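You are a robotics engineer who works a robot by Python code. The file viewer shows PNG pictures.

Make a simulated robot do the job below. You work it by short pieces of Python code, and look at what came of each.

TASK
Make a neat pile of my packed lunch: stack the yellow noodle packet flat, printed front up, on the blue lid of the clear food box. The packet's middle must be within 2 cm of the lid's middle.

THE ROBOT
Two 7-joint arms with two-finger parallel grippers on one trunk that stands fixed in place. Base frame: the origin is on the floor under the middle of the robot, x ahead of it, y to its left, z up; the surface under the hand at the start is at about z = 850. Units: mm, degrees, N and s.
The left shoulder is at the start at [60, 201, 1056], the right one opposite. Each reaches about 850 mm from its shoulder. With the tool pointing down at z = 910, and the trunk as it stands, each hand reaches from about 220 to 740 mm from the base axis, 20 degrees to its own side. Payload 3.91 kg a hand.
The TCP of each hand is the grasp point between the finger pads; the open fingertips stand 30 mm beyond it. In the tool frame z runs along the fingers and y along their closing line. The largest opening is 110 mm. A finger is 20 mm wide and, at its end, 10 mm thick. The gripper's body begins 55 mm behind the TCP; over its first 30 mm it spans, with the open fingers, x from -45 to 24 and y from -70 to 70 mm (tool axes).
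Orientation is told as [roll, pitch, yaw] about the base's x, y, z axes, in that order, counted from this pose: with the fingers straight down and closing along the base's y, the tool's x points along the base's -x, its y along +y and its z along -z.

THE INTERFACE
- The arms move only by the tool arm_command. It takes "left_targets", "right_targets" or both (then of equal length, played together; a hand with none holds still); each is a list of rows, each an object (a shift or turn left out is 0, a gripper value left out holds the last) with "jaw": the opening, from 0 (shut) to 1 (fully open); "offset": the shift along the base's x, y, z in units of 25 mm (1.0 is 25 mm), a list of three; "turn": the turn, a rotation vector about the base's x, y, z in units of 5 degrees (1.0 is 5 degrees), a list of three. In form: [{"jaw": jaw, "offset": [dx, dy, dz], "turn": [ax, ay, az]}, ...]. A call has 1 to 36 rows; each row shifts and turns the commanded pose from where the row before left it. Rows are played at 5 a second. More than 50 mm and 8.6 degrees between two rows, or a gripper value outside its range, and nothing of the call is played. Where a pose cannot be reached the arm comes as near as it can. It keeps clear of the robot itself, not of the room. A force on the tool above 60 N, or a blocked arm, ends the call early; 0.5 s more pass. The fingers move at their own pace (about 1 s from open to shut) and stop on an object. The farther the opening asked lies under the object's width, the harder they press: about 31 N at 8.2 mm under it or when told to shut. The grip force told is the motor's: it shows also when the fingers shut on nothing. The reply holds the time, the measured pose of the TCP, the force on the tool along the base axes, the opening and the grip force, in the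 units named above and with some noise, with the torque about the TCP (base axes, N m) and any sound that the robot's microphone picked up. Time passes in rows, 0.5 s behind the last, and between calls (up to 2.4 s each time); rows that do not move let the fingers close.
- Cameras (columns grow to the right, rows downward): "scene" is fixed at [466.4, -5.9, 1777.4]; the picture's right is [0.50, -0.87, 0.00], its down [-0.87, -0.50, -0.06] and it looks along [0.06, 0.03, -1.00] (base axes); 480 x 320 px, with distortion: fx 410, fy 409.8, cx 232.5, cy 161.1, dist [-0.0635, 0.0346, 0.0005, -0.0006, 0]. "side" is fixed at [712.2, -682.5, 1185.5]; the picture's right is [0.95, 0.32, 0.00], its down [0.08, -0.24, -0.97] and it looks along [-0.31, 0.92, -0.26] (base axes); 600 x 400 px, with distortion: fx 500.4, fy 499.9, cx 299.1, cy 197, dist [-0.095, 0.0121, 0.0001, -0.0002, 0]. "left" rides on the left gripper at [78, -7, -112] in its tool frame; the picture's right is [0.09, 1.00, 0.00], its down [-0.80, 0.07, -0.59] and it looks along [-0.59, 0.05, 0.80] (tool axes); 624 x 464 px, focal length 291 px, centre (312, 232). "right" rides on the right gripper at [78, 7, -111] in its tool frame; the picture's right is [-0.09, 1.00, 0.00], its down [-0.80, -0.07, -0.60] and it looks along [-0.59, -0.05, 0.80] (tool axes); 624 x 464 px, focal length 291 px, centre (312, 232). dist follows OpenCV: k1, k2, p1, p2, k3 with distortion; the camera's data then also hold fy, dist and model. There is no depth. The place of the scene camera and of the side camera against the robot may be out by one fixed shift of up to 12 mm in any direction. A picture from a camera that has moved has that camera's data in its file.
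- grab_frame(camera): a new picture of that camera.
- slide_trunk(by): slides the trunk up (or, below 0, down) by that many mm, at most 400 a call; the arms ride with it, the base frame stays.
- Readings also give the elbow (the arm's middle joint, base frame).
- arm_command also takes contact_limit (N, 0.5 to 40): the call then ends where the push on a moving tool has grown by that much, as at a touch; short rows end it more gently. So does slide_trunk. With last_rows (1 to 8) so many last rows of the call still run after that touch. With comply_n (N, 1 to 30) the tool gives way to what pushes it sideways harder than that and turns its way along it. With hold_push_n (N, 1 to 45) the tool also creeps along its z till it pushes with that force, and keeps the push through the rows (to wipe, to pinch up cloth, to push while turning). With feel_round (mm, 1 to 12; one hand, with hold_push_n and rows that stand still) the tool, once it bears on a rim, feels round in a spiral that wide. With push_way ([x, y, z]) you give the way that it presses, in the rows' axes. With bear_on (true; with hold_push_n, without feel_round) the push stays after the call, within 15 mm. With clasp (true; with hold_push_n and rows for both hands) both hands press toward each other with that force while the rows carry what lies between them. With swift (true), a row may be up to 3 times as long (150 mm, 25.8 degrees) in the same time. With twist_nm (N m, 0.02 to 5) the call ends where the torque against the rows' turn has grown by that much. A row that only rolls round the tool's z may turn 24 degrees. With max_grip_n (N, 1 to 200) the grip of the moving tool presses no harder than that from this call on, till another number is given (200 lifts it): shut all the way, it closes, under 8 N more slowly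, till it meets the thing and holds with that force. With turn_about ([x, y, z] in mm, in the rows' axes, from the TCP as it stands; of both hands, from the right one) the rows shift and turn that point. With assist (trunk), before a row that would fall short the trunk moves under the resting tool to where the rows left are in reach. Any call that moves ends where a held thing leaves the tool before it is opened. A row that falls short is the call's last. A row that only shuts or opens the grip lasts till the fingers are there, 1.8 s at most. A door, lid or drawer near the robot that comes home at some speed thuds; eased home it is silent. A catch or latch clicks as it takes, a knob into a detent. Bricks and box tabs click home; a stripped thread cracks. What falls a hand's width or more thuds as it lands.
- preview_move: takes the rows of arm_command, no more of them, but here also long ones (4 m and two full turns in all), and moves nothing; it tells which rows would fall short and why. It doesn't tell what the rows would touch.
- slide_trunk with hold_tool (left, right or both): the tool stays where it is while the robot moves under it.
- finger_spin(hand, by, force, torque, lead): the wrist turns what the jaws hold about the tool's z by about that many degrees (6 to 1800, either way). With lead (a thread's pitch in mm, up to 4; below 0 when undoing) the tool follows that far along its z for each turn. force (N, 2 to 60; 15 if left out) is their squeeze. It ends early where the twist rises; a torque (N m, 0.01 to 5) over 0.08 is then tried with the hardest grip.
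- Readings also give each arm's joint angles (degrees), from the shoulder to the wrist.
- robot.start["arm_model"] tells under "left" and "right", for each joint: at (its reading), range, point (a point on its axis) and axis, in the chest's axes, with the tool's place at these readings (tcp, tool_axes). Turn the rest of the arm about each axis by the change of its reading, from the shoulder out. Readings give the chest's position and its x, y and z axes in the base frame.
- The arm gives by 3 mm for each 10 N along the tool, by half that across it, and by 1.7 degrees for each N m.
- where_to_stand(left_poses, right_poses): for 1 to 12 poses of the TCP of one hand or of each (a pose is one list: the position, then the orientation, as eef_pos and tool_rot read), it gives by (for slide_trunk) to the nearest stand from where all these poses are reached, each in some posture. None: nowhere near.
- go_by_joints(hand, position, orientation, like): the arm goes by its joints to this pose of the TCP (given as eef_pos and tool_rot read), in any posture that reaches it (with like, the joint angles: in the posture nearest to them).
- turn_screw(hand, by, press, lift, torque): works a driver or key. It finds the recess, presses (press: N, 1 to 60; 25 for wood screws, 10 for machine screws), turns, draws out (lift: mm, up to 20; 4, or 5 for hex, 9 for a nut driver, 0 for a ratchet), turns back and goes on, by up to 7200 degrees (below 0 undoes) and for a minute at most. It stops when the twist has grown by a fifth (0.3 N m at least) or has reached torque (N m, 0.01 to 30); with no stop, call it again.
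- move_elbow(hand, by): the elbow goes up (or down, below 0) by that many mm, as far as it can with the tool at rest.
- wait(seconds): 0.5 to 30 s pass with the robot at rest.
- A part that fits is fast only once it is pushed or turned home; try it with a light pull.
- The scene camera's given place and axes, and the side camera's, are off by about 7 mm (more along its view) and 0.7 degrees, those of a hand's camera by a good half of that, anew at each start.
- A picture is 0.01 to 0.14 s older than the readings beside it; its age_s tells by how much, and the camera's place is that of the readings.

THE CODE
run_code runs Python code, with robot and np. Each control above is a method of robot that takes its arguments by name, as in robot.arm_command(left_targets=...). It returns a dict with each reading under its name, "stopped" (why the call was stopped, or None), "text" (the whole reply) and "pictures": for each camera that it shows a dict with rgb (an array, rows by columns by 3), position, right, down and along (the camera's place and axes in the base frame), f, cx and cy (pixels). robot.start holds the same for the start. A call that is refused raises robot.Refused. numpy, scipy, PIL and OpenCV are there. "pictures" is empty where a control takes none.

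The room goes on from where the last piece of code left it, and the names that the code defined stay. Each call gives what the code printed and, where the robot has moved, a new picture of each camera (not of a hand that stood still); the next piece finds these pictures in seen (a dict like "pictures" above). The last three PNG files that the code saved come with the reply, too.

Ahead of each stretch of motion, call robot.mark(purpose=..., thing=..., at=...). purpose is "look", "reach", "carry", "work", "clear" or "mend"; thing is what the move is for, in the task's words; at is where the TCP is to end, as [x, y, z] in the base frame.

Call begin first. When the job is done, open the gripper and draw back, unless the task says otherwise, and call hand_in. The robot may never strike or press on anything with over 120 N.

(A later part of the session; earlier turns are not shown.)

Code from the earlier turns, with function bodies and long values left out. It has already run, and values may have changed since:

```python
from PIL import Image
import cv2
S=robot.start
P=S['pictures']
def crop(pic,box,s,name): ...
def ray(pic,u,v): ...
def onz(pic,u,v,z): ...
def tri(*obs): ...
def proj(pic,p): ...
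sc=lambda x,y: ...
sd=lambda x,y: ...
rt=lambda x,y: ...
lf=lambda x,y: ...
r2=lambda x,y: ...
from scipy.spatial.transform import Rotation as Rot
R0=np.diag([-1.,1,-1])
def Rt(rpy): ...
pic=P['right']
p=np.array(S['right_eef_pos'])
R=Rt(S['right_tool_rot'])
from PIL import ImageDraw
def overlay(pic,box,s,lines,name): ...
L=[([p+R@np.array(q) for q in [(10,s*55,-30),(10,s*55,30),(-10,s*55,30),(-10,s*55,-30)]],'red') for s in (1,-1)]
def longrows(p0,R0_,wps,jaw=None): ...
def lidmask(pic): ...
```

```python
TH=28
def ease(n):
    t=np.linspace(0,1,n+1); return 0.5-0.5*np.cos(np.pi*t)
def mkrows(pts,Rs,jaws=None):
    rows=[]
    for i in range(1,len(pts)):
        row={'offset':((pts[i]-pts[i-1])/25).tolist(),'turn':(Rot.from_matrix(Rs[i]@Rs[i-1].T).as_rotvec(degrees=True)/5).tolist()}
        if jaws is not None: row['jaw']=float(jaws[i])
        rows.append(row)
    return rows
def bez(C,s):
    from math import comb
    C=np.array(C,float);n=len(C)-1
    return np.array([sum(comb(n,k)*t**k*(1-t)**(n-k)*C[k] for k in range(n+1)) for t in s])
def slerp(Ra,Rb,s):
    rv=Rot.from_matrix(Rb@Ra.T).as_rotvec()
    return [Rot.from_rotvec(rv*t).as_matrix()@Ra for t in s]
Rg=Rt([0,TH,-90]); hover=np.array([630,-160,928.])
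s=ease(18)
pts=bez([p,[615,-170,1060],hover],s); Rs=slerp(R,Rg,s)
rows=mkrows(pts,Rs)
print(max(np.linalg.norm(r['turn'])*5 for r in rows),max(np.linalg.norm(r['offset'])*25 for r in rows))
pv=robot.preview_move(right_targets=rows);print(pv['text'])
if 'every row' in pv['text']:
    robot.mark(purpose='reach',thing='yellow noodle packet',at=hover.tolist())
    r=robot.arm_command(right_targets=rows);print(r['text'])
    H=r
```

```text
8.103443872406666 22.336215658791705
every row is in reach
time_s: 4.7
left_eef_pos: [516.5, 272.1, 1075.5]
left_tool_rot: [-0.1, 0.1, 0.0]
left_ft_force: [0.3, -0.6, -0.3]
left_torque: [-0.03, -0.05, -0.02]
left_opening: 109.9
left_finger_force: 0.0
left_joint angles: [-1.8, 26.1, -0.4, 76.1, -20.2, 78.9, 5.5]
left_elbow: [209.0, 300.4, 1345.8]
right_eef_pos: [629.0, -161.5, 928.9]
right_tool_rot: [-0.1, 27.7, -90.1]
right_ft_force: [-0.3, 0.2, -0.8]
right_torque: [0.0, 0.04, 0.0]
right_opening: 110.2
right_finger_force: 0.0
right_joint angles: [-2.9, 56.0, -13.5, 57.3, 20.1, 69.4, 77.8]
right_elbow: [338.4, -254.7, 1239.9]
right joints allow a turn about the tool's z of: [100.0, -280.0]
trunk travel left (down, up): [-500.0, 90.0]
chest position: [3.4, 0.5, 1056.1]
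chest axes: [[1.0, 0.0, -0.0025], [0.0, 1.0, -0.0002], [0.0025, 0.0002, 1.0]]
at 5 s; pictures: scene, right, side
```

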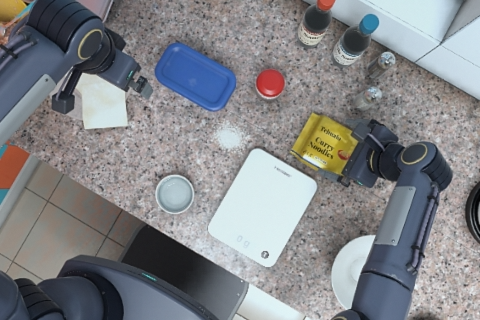

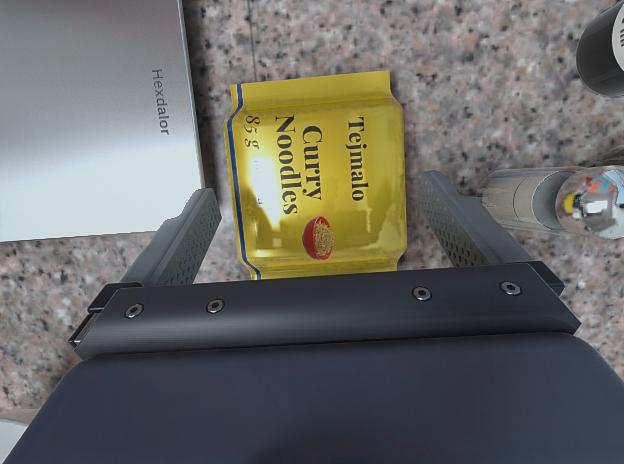

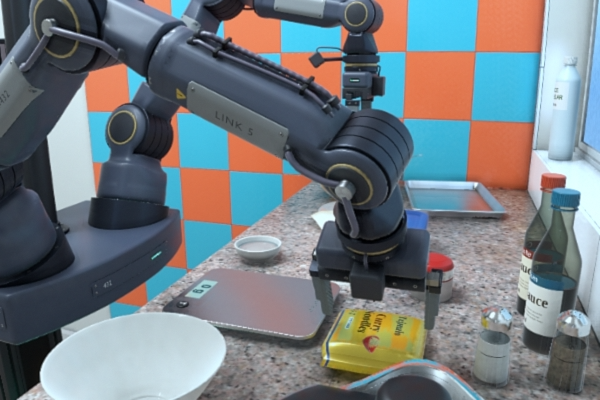

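```python
h=seen['right']; print({a:b for a,b in h.items() if a!='rgb'})
crop(h,(190,50,450,300),5,'a.png')
crop(seen['side'],(290,240,470,390),6,'b.png')
```

```text
{'position': array([ 635.4, -144.1, 1062.6]), 'right': array([ 0.9961, -0.0775, -0.0432]), 'down': array([-0.07  , -0.9857,  0.1532]), 'along': array([-0.0544, -0.1496, -0.9872]), 'f': 291.1, 'cx': 312.0, 'cy': 232.0, 'age_s': 0.041}
at 5 s; pictures: a.png, b.png
```

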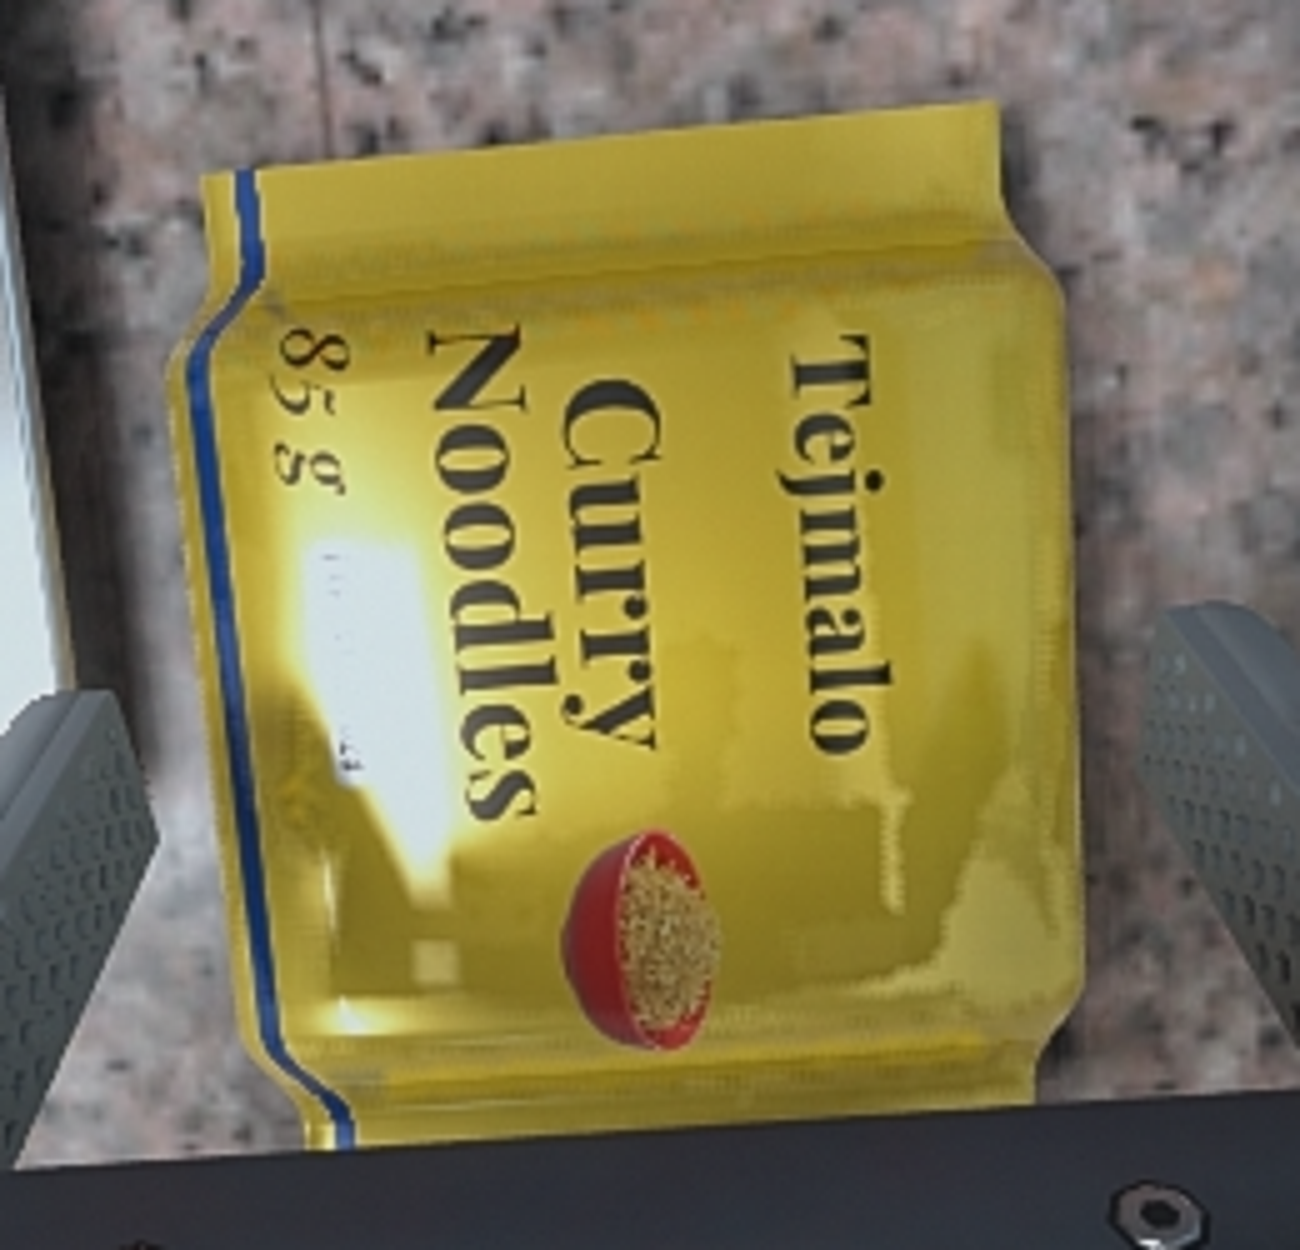

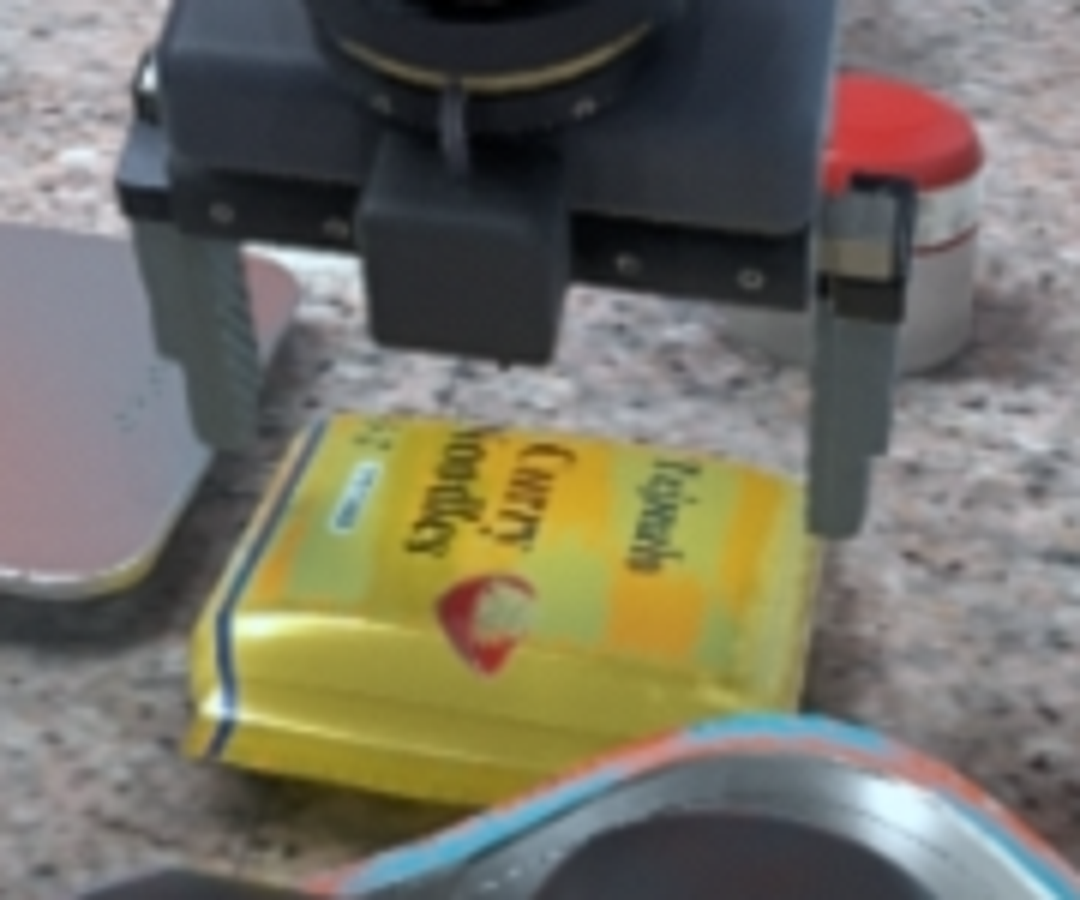

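```python
hv=lambda x,y:(h,190+(x+.5)/5-.5,50+(y+.5)/5-.5)
print('fin NL',tri(hv(201,176),rt(744,262)))
print('fin FL',tri(hv(997,100),rt(720,616)))
print('logo',tri(hv(642,940),rt(321,517)))
print('o',tri(hv(840,737),rt(430,598)))
print('s',tri(hv(503,803),rt(402,452)))
for z in (868,872,876):
    print(z,[onz(*hv(*q),z).round(1).tolist() for q in [(166,385),(198,700),(238,1020),(1064,310),(1078,640),(1085,970)]])
print([onz(*hv(*q),865).round(1).tolist() for q in [(201,176),(997,100),(305,1140),(1035,1090)]])
print('scale',[onz(*hv(*q),868).round(1).tolist() for q in [(3,100),(75,680)]])
```

```text
fin NL (array([578.8, -73.6, 864.2]), [0.6, 0.6])
fin FL (array([680.7, -74.5, 865.5]), [0.5, 0.5])
logo (array([ 629. , -175.8,  882.1]), [0.6, 0.6])
o (array([ 654.8, -151.4,  883.9]), [0.3, 0.3])
s (array([ 612.8, -156.2,  881.7]), [0.6, 0.6])
868 [[572.2, -100.4, 868.0], [571.5, -141.0, 868.0], [571.7, -185.0, 868.0], [687.3, -101.3, 868.0], [687.9, -142.2, 868.0], [687.5, -186.0, 868.0]]
872 [[573.5, -101.3, 872.0], [572.8, -141.0, 872.0], [573.1, -184.2, 872.0], [686.3, -102.2, 872.0], [686.8, -142.3, 872.0], [686.4, -185.1, 872.0]]
876 [[574.8, -102.2, 876.0], [574.1, -141.1, 876.0], [574.4, -183.3, 876.0], [685.2, -103.1, 876.0], [685.7, -142.3, 876.0], [685.4, -184.2, 876.0]]
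[[579.0, -74.5, 865.0], [680.6, -74.9, 865.0], [578.3, -203.7, 865.0], [681.0, -203.1, 865.0]]
scale [[555.7, -64.2, 868.0], [555.1, -137.0, 868.0]]
at 5 s; pictures: none, as the robot has not moved
```

```python
import matplotlib
```

```text
Traceback (most recent call last):
  File "code11", line 2, in <module>
    import matplotlib
ModuleNotFoundError: No module named 'matplotlib'
at 5 s; pictures: none, as the robot has not moved
```

```python
def avg(cam,n=8):
    L=[robot.grab_frame(camera=cam)['pictures'][cam] for _ in range(n)]
    o=dict(L[0]); o['rgb']=np.mean([l['rgb'] for l in L],0).round().astype(np.uint8)
    for k in ('position','right','down','along'): o[k]=np.mean([l[k] for l in L],0)
    return o
h2=avg('right');s2=avg('side');c2=avg('scene')
print({a:b for a,b in h2.items() if a!='rgb'})
crop(s2,(310,290,450,390),10,'a.png')
crop(P['side'],(310,290,450,390),10,'b.png')
crop(P['scene'],(280,100,380,195),12,'c.png')
```

```text
{'position': array([ 635.4, -144.1, 1062.6]), 'right': array([ 0.9961, -0.0775, -0.0432]), 'down': array([-0.07  , -0.9857,  0.1532]), 'along': array([-0.0544, -0.1496, -0.9872]), 'f': 291.1, 'cx': 312.0, 'cy': 232.0, 'age_s': 0.041}
at 5 s; pictures: a.png, b.png, c.png
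```

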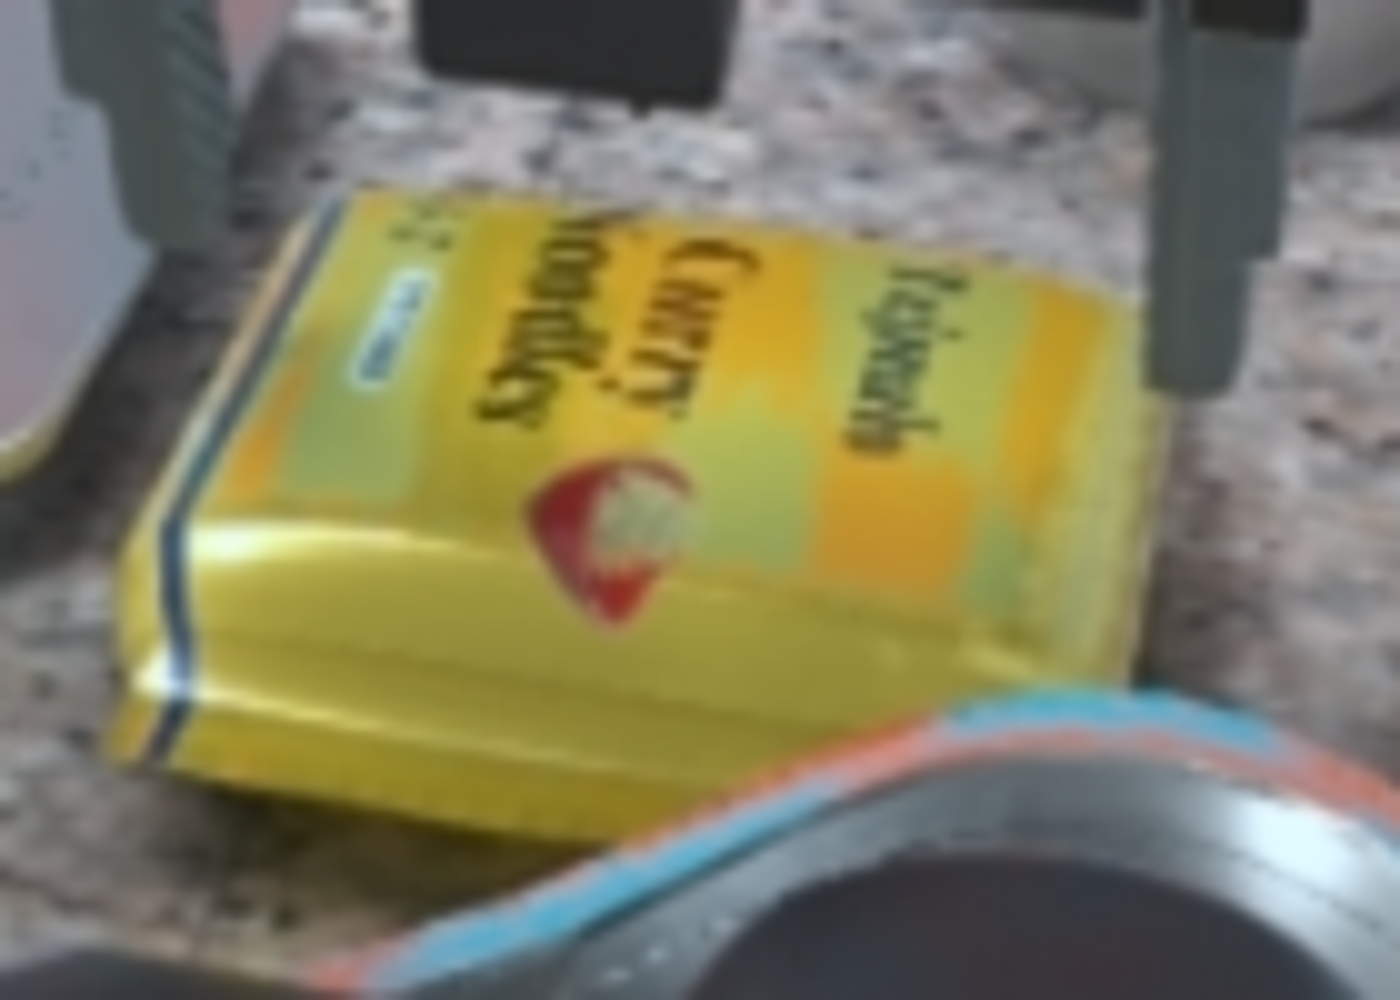

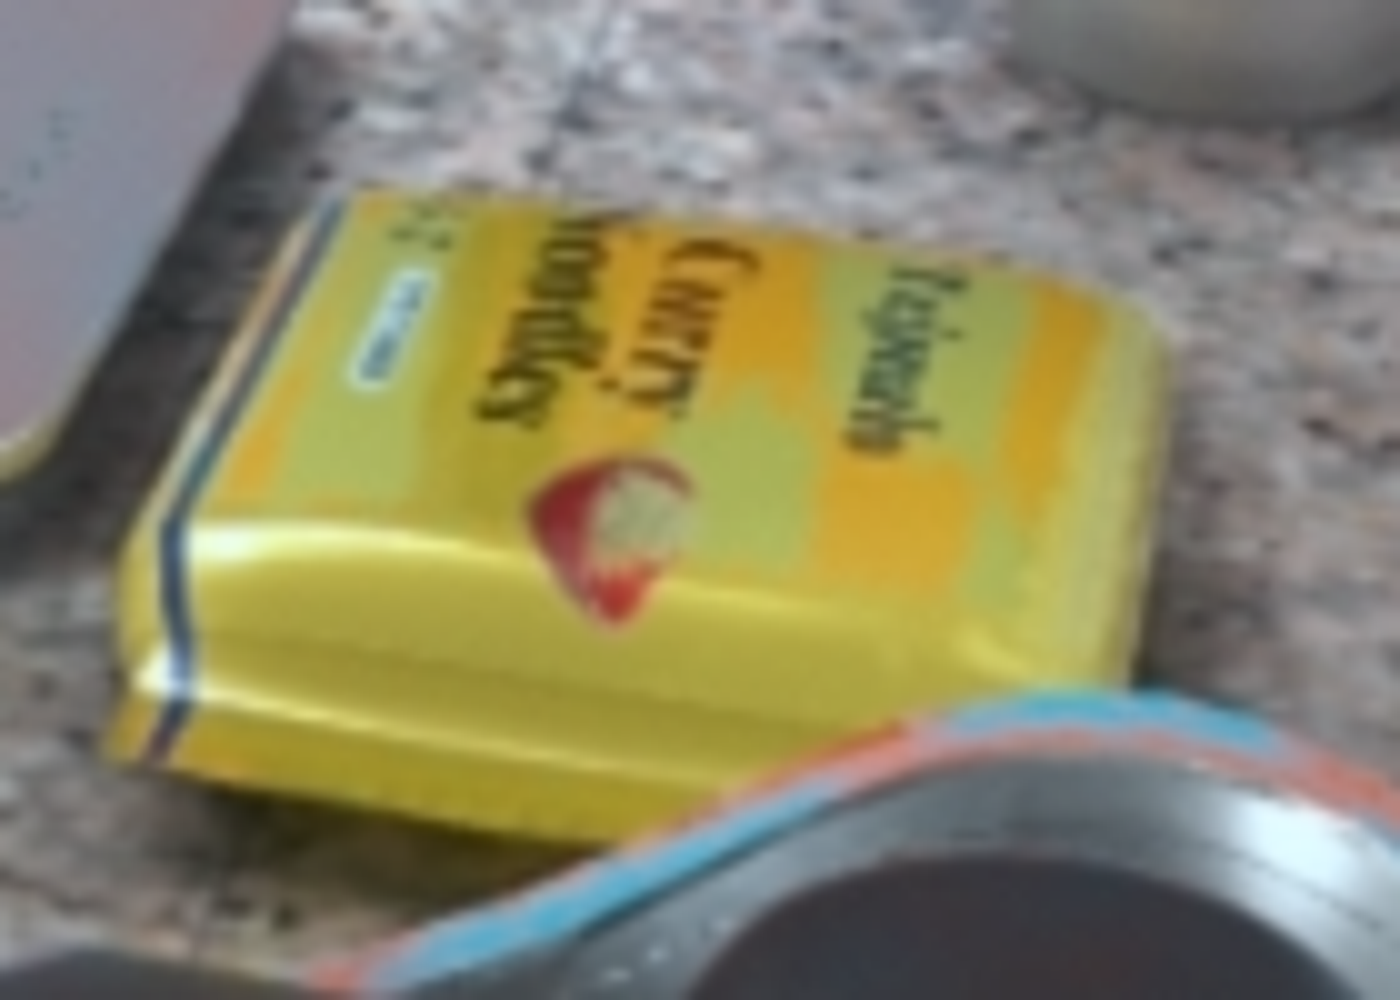

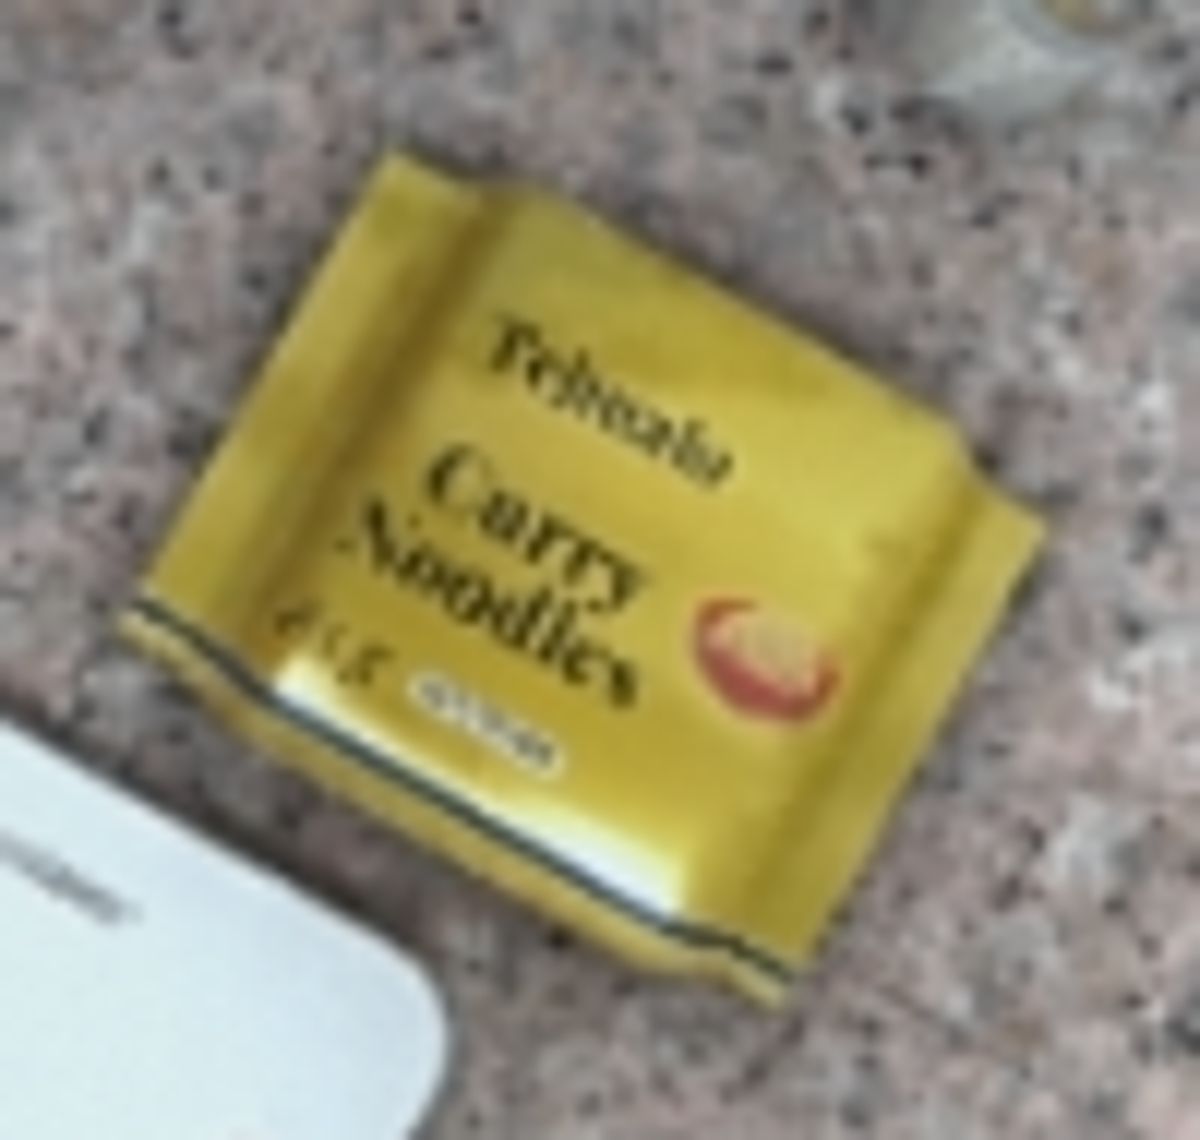

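```python
sc3=lambda x,y:(P['scene'],280+(x+.5)/12-.5,100+(y+.5)/12-.5)
sd3=lambda x,y:(P['side'],310+(x+.5)/10-.5,290+(y+.5)/10-.5)
fins=[onz(*sc3(*q),865) for q in [(113,628),(775,1008),(1050,520),(392,147)]]
print(np.round(fins,1)); off=np.mean(fins,0)-np.array([629.7,-143.4,865]); print(off)
def line(o,off=0):
    a=onz(*o,866)-off;b=onz(*o,876)-off
    return 'x866=%.1f slope=%.2f y=%.0f'%(a[0],(b[0]-a[0])/10,a[1])
print('scene near',[line(sc3(*q),off) for q in [(280,762),(450,862),(630,962)]])
print('scene far',[line(sc3(*q),off) for q in [(560,200),(760,312),(950,425)]])
print('r0 near',[line(rt(*q)) for q in [(280,266),(440,254),(610,245)]])
print('r0 far',[line(rt(*q)) for q in [(310,684),(460,672),(610,661)]])
print('h near',[line(hv(*q)) for q in [(166,385),(198,700),(238,1020)]])
print('h far',[line(hv(*q)) for q in [(1064,310),(1078,640),(1085,970)]])
# side offset through packet features
F=[((629,-175.8,882.1),(612,540)),((654.8,-151.4,883.9),(872,440)),((612.8,-156.2,881.7),(520,415)),((578,-213,865),(105,760))]
for X,q in F: print(proj(P['side'],X)-np.array(sd3(*q)[1:]), onz(*sd3(*q),X[2])-X)
print('side near',[line(sd3(*q)) for q in [(290,228),(200,390),(135,520)]])
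print('side far',[line(sd3(*q)) for q in [(1172,380),(1155,520),(1138,660)]])
```

```text
[[ 597.3  -76.4  865. ]
 [ 596.9 -218.5  865. ]
 [ 702.9 -219.7  865. ]
 [ 702.7  -77.8  865. ]]
[20.28802845 -4.69154844  0.        ]
scene near ['x866=570.6 slope=-0.14 y=-111', 'x866=570.1 slope=-0.14 y=-148', 'x866=570.5 slope=-0.14 y=-186']
scene far ['x866=689.2 slope=-0.27 y=-105', 'x866=689.5 slope=-0.27 y=-148', 'x866=688.7 slope=-0.27 y=-190']
r0 near ['x866=569.6 slope=-0.47 y=-181', 'x866=569.9 slope=-0.47 y=-144', 'x866=571.1 slope=-0.47 y=-104']
r0 far ['x866=693.9 slope=-0.80 y=-185', 'x866=693.4 slope=-0.80 y=-144', 'x866=693.2 slope=-0.80 y=-103']
h near ['x866=571.6 slope=0.32 y=-100', 'x866=570.8 slope=0.33 y=-141', 'x866=571.1 slope=0.33 y=-185']
h far ['x866=687.9 slope=-0.27 y=-101', 'x866=688.4 slope=-0.27 y=-142', 'x866=688.1 slope=-0.27 y=-186']
[-0.52359998 -3.90236761] [ 2.17695296 -8.06973069  0.        ]
[-0.88844938 -2.18929424] [ 1.73617444 -4.64511412  0.        ]
[-1.68288841 -1.51304248] [ 2.65728233 -2.79969866  0.        ]
[-1.87339925 -3.2370246 ] [ 3.77254476 -5.36930176  0.        ]
side near ['x866=571.1 slope=0.44 y=-93', 'x866=570.9 slope=0.44 y=-138', 'x866=571.6 slope=0.44 y=-171']
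side far ['x866=687.6 slope=0.08 y=-99', 'x866=688.5 slope=0.07 y=-134', 'x866=689.3 slope=0.07 y=-165']
at 5 s; pictures: none, as the robot has not moved
```

```python
print('near outline',[onz(*hv(*q),866).round(1).tolist() for q in [(238,1020),(250,1055),(280,1080),(300,1100),(305,1140)]])
print('far outline',[onz(*hv(*q),866).round(1).tolist() for q in [(1085,970),(1075,1005),(1050,1035),(1035,1065),(1035,1095)]])
print('other end',[onz(*hv(*q),866).round(1).tolist() for q in [(201,176),(208,280),(190,325),(166,375),(997,100),(1000,205),(1030,250),(1064,300)]])
# counter height by plane sweep between the two hand views
def rect(pic,xs,ys,z):
    X,Y=np.meshgrid(xs,ys,indexing='ij');Q=np.stack([X,Y,np.full_like(X,z)],-1)-pic['position']
    c=[Q@pic[k] for k in ('right','down','along')]
    u=(pic['f']*c[0]/c[2]+pic['cx']).astype(np.float32);v=(pic['f']*c[1]/c[2]+pic['cy']).astype(np.float32)
    return cv2.remap(cv2.cvtColor(pic['rgb'],cv2.COLOR_RGB2GRAY).astype(np.float32),u,v,cv2.INTER_LINEAR)
xs=np.arange(590,700,.5);ys=np.arange(-62,-30,.5)
best=[]
for z in np.arange(842,858,1.):
    for dy in np.arange(-3,3.1,.5):
        a=cv2.GaussianBlur(rect(h,xs,ys,z),(0,0),2);b=rect(P['right'],xs,ys+dy,z)
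        best.append((np.corrcoef(a.ravel(),b.ravel())[0,1],z,dy))
print(sorted(best)[-4:])
print('kettle base edge',onz(P['scene'],465,205,865)-off,onz(P['right'],138,245,865))
print('bowl rim',[onz(c2,u,v,915)-off for u,v in [(331,272),(345,243),(370,235)]])
im=Image.fromarray(P['right']['rgb']).crop((0,180,200,464)).resize((800,1136),Image.BICUBIC);im.save('a.png')
```

```text
near outline [[571.1, -185.4, 866.0], [572.2, -190.6, 866.0], [576.1, -194.4, 866.0], [578.6, -197.5, 866.0], [578.6, -203.4, 866.0]]
far outline [[688.1, -186.4, 866.0], [686.6, -191.2, 866.0], [683.1, -195.1, 866.0], [680.9, -199.2, 866.0], [680.8, -203.5, 866.0]]
other end [[579.3, -74.8, 866.0], [578.7, -87.5, 866.0], [575.7, -92.8, 866.0], [571.7, -98.7, 866.0], [680.4, -75.2, 866.0], [680.3, -87.6, 866.0], [683.8, -93.3, 866.0], [687.9, -99.7, 866.0]]
[(np.float64(0.8510693810523513), np.float64(852.0), np.float64(1.0)), (np.float64(0.8556324332070128), np.float64(852.0), np.float64(1.5)), (np.float64(0.8683687744917628), np.float64(851.0), np.float64(1.5)), (np.float64(0.8803287328311391), np.float64(851.0), np.float64(1.0))]
kettle base edge [ 670.93247067 -477.09210593  865.        ] [ 672.17412032 -471.24608395  865.        ]
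bowl rim [array([ 394.36667308, -267.8391308 ,  915.        ]), array([ 461.44632465, -264.13298818,  915.        ]), array([ 502.1003898 , -302.25406325,  915.        ])]
at 5 s; pictures: a.png
```

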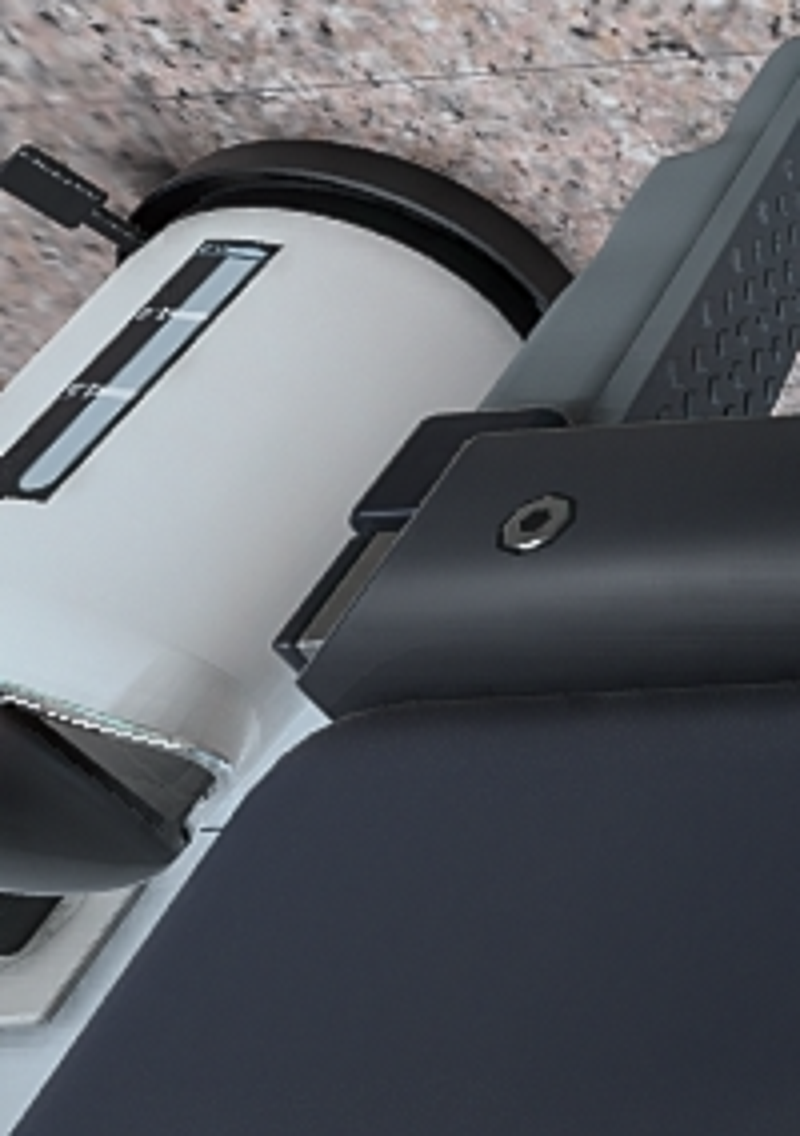

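```python
p0=np.array(H['right_eef_pos']);Rm=Rt(H['right_tool_rot'])
G=np.array([629.7,-220.2,885.])
s=ease(12)
pts=bez([p0,[629.7,-219,929],[629.7,-221,925],G],s)
rows=mkrows(pts,[Rm]*len(pts))
print(robot.preview_move(right_targets=rows)['text'])
robot.mark(purpose='reach',thing='yellow noodle packet',at=G.tolist())
r=robot.arm_command(right_targets=rows,contact_limit=5);print(r['text'])
```

```text
every row is in reach
time_s: 9.0
left_eef_pos: [516.5, 271.9, 1075.5]
left_tool_rot: [-0.1, 0.1, 0.0]
left_ft_force: [0.6, 0.6, -0.5]
left_torque: [-0.02, 0.0, -0.01]
left_opening: 109.9
left_finger_force: 0.0
left_joint angles: [-1.8, 26.1, -0.4, 76.1, -20.2, 78.9, 5.5]
left_elbow: [209.0, 300.4, 1345.8]
right_eef_pos: [628.4, -219.9, 884.7]
right_tool_rot: [-0.2, 27.8, -90.0]
right_ft_force: [-0.6, -0.2, -0.9]
right_torque: [0.01, 0.01, -0.05]
right_opening: 110.2
right_finger_force: 0.1
right_joint angles: [4.5, 59.5, -13.3, 54.5, 20.3, 69.5, 70.9]
right_elbow: [348.7, -281.4, 1210.7]
right joints allow a turn about the tool's z of: [110.0, -270.0]
trunk travel left (down, up): [-500.0, 90.0]
chest position: [3.4, 0.3, 1056.1]
chest axes: [[1.0, 0.0, -0.0026], [0.0, 1.0, 0.0], [0.0026, 0.0, 1.0]]
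at 9 s; pictures: scene, right, side
```

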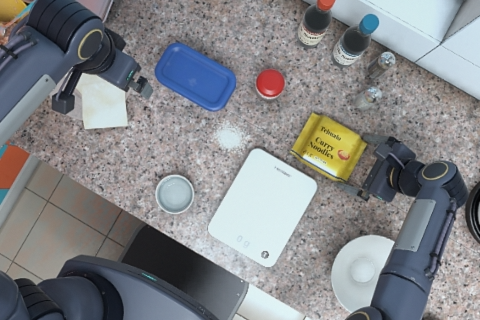

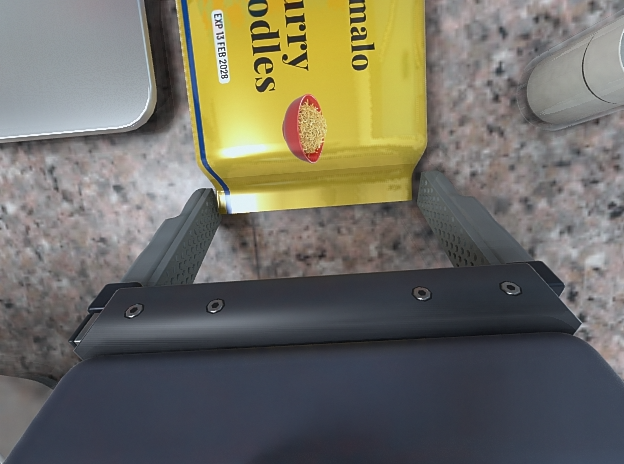

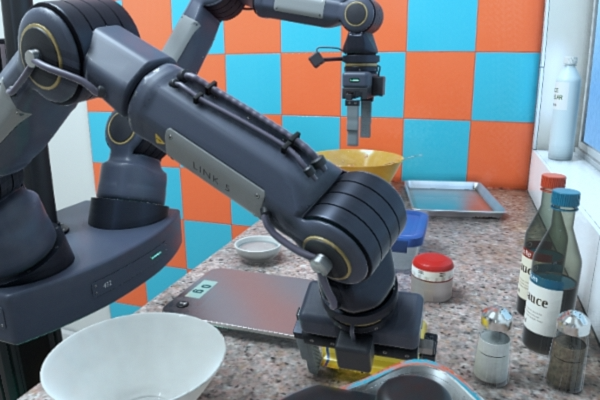

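```python
g0=seen['right']
robot.mark(purpose='reach',thing='yellow noodle packet',at=G.tolist())
r=robot.arm_command(right_targets=[{'jaw':0.8}],max_grip_n=20);print(r['text'])
crop(g0,(180,120,460,260),5,'a.png')
```

```text
time_s: 10.2
left_eef_pos: [516.6, 271.9, 1075.5]
left_tool_rot: [-0.1, 0.1, 0.0]
left_ft_force: [-0.1, 0.9, -0.3]
left_mean force: [0.0, -0.06, -0.02]
left_torque: [-0.02, -0.03, -0.03]
left_opening: 109.9
left_finger_force: 0.0
left_joint angles: [-1.8, 26.1, -0.4, 76.1, -20.2, 78.9, 5.5]
left_elbow: [209.0, 300.4, 1345.8]
right_eef_pos: [628.0, -220.0, 884.9]
right_tool_rot: [-0.3, 28.0, -90.2]
right_ft_force: [0.2, -1.1, 0.4]
right_mean force: [0.13, 0.17, 0.03]
right_torque: [-0.01, -0.03, -0.01]
right_opening: 96.8
right_finger_force: 17.0
right_joint angles: [4.6, 59.4, -13.2, 54.6, 20.4, 69.5, 70.7]
right_elbow: [348.7, -281.4, 1210.7]
right joints allow a turn about the tool's z of: [110.0, -270.0]
trunk travel left (down, up): [-500.0, 90.0]
chest position: [3.4, 0.3, 1056.1]
chest axes: [[1.0, 0.0, -0.0026], [0.0, 1.0, 0.0], [0.0026, 0.0, 1.0]]
at 10 s; pictures: scene, right, side, a.png
```

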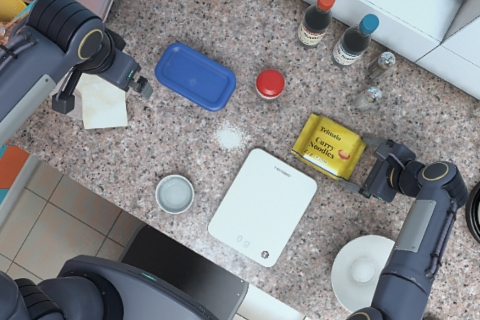

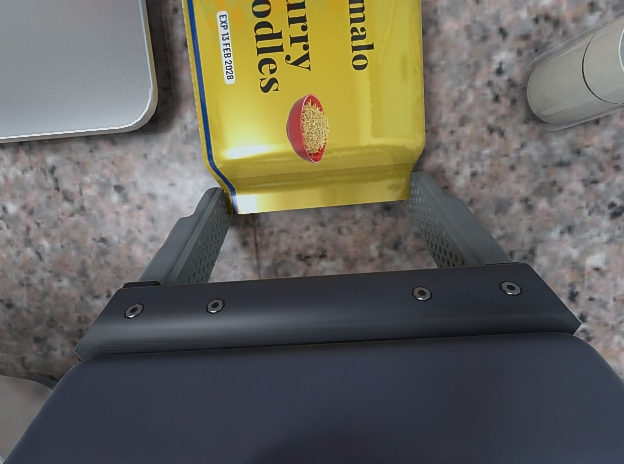

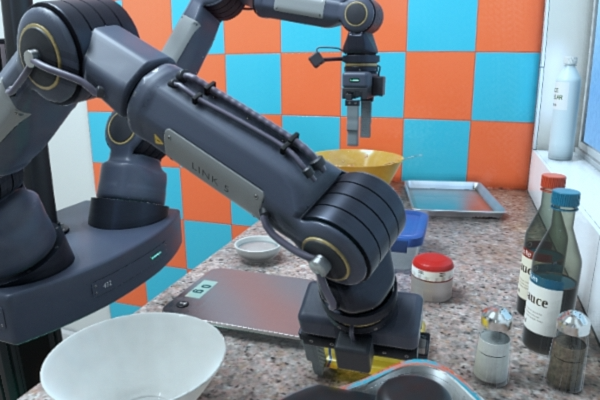

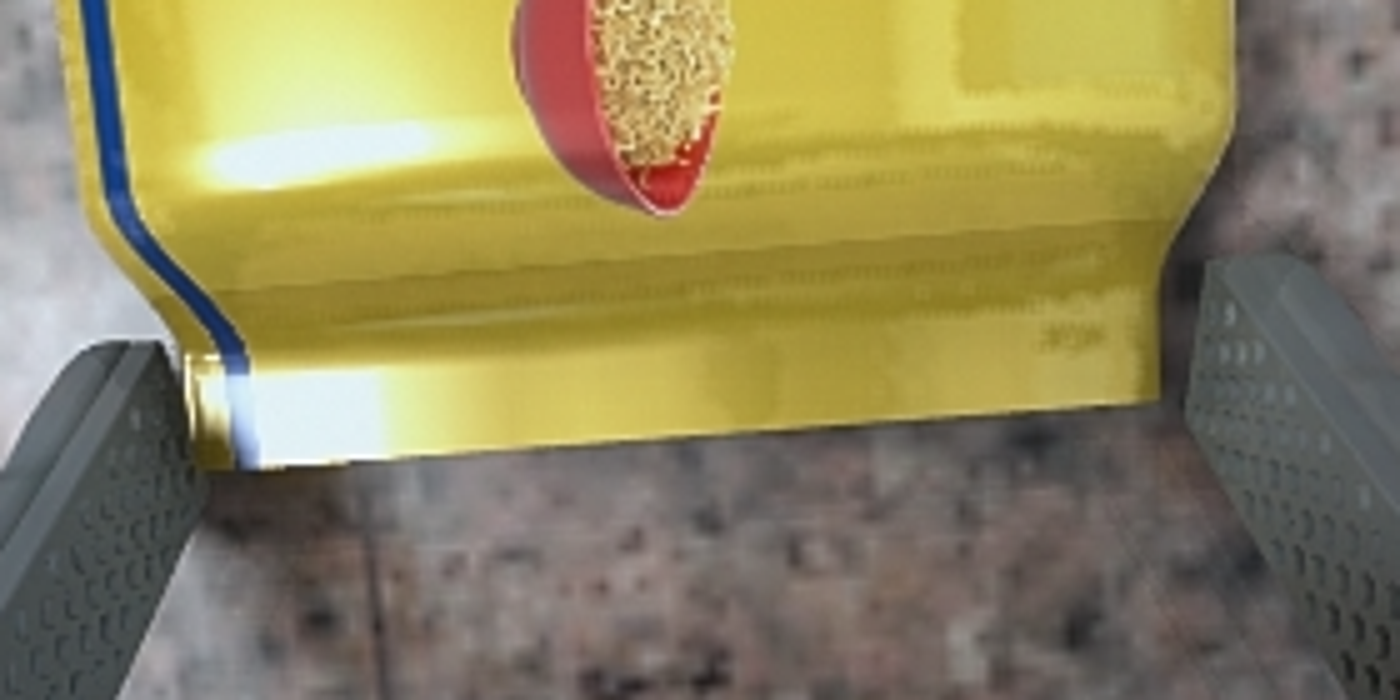

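```python
g1=seen['right']
robot.mark(purpose='carry',thing='yellow noodle packet',at=[628,-220,920])
s=ease(5); pts=bez([G,G+[0,0,35]],s)
r=robot.arm_command(right_targets=mkrows(pts,[Rm]*len(pts)));print(r['text'])
```

```text
time_s: 11.5
left_eef_pos: [516.6, 271.9, 1075.5]
left_tool_rot: [-0.1, 0.1, 0.0]
left_ft_force: [-0.5, 0.4, 0.2]
left_torque: [-0.02, 0.01, 0.0]
left_opening: 109.9
left_finger_force: 0.0
left_joint angles: [-1.8, 26.1, -0.4, 76.1, -20.2, 78.9, 5.5]
left_elbow: [209.0, 300.4, 1345.8]
right_eef_pos: [626.0, -220.1, 919.3]
right_tool_rot: [-0.1, 27.8, -89.9]
right_ft_force: [0.1, 0.0, -1.0]
right_torque: [-0.06, -0.02, 0.01]
right_opening: 96.8
right_finger_force: 16.6
right_joint angles: [3.3, 56.4, -13.6, 54.3, 19.8, 72.7, 72.5]
right_elbow: [340.1, -281.2, 1226.7]
right joints allow a turn about the tool's z of: [110.0, -270.0]
trunk travel left (down, up): [-500.0, 90.0]
chest position: [3.4, 0.3, 1056.1]
chest axes: [[1.0, 0.0, -0.0026], [0.0, 1.0, 0.0], [0.0026, 0.0, 1.0]]
at 12 s; pictures: scene, right, side
```

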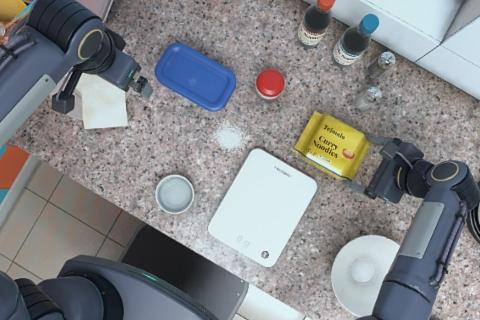

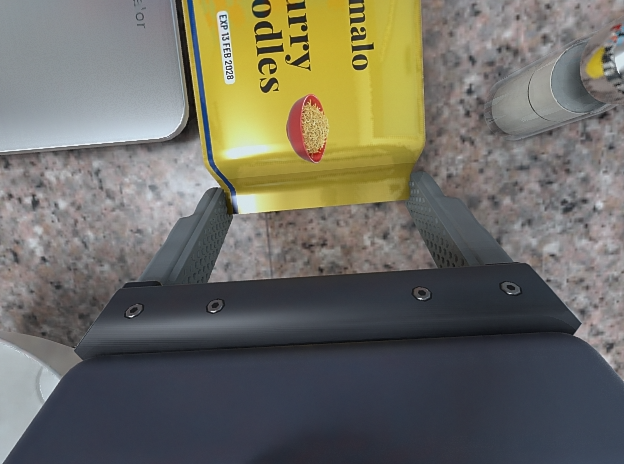

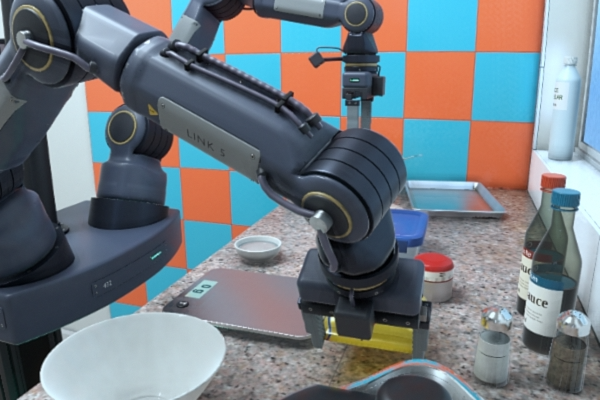

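```python
p0=np.array(r['right_eef_pos'])
A=np.array([611.5,103.6,963.])
s=ease(18)
pts=bez([p0,[626,-220,1010],[618,-130,990],[611.5,90,995],A],s)
print(pts.round(0).tolist())
rows=mkrows(pts,[Rm]*len(pts))
pv=robot.preview_move(right_targets=rows);print(pv['text'])
if 'every row' in pv['text']:
    robot.mark(purpose='carry',thing='yellow noodle packet',at=[611.5,103.6,945])
    r=robot.arm_command(right_targets=rows);print(r['text'])
```

```text
[[626.0, -220.0, 919.0], [626.0, -220.0, 922.0], [626.0, -220.0, 930.0], [626.0, -218.0, 941.0], [625.0, -212.0, 953.0], [625.0, -202.0, 966.0], [624.0, -185.0, 976.0], [622.0, -160.0, 984.0], [620.0, -128.0, 988.0], [618.0, -89.0, 990.0], [617.0, -46.0, 990.0], [615.0, -5.0, 988.0], [614.0, 32.0, 984.0], [613.0, 62.0, 980.0], [612.0, 82.0, 975.0], [612.0, 95.0, 971.0], [612.0, 101.0, 967.0], [612.0, 103.0, 964.0], [612.0, 104.0, 963.0]]
every row is in reach
time_s: 13.6
left_eef_pos: [516.5, 270.7, 1075.5]
left_tool_rot: [-0.1, 0.1, 0.0]
left_ft_force: [-1.2, 0.0, 0.4]
left_torque: [0.01, 0.0, 0.02]
left_opening: 109.9
left_finger_force: 0.0
left_joint angles: [-1.8, 26.1, -0.4, 76.1, -20.2, 78.9, 5.5]
left_elbow: [209.0, 300.4, 1345.8]
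right_eef_pos: [624.4, -159.1, 983.1]
right_tool_rot: [-0.2, 27.9, -90.1]
right_ft_force: [-0.3, 0.9, 0.0]
right_torque: [-0.01, -0.05, 0.01]
right_opening: 88.3
right_finger_force: 0.1
right_joint angles: [-4.9, 51.7, -13.6, 55.7, 19.2, 74.8, 81.1]
right_elbow: [325.3, -250.7, 1258.9]
right joints allow a turn about the tool's z of: [100.0, -280.0]
trunk travel left (down, up): [-500.0, 90.0]
chest position: [2.5, -1.0, 1056.0]
chest axes: [[1.0, 0.0, -0.0026], [0.0, 1.0, 0.0004], [0.0026, -0.0004, 1.0]]
stopped in row 9 (right hand): the held thing left the tool; the commanded pose is now the measured one
at 14 s; pictures: scene, right, side
```

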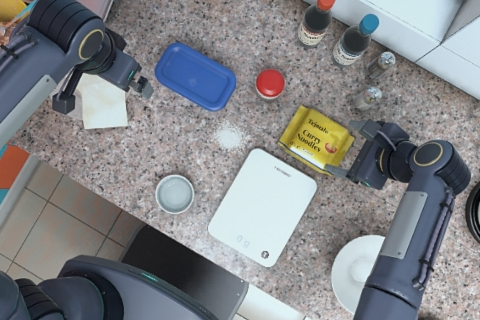

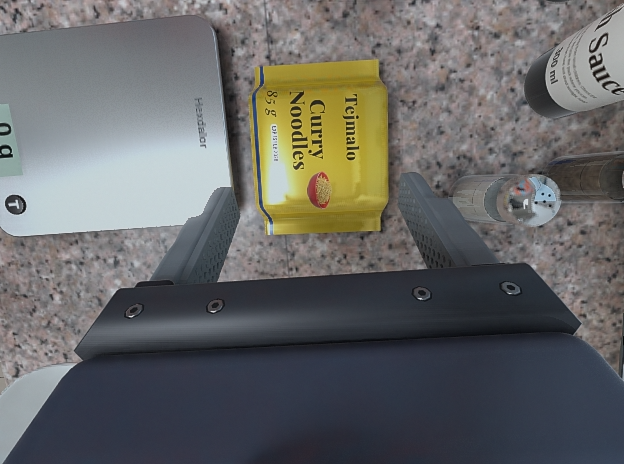

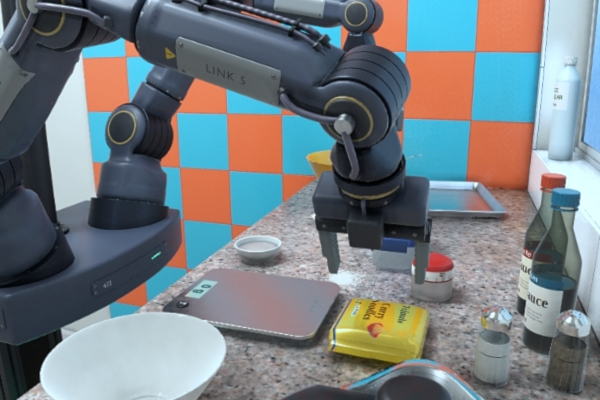

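```python
D=r; d=seen['right']
crop(d,(225,40,415,250),6,'a.png')
a=seen['scene']['rgb'].astype(int);b=P['scene']['rgb'].astype(int)
df=np.clip(np.abs(a-b).sum(2)*2,0,255).astype(np.uint8)
Image.fromarray(df).resize((1200,800)).save('b.png')
print({a:b for a,b in d.items() if a!='rgb'})
```

```text
{'position': array([ 630.6, -142.9, 1116.8]), 'right': array([ 0.996 , -0.0788, -0.0439]), 'down': array([-0.0713, -0.9858,  0.1518]), 'along': array([-0.0553, -0.1481, -0.9875]), 'f': 291.1, 'cx': 312.0, 'cy': 232.0, 'age_s': 0.045}
at 14 s; pictures: a.png, b.png
```

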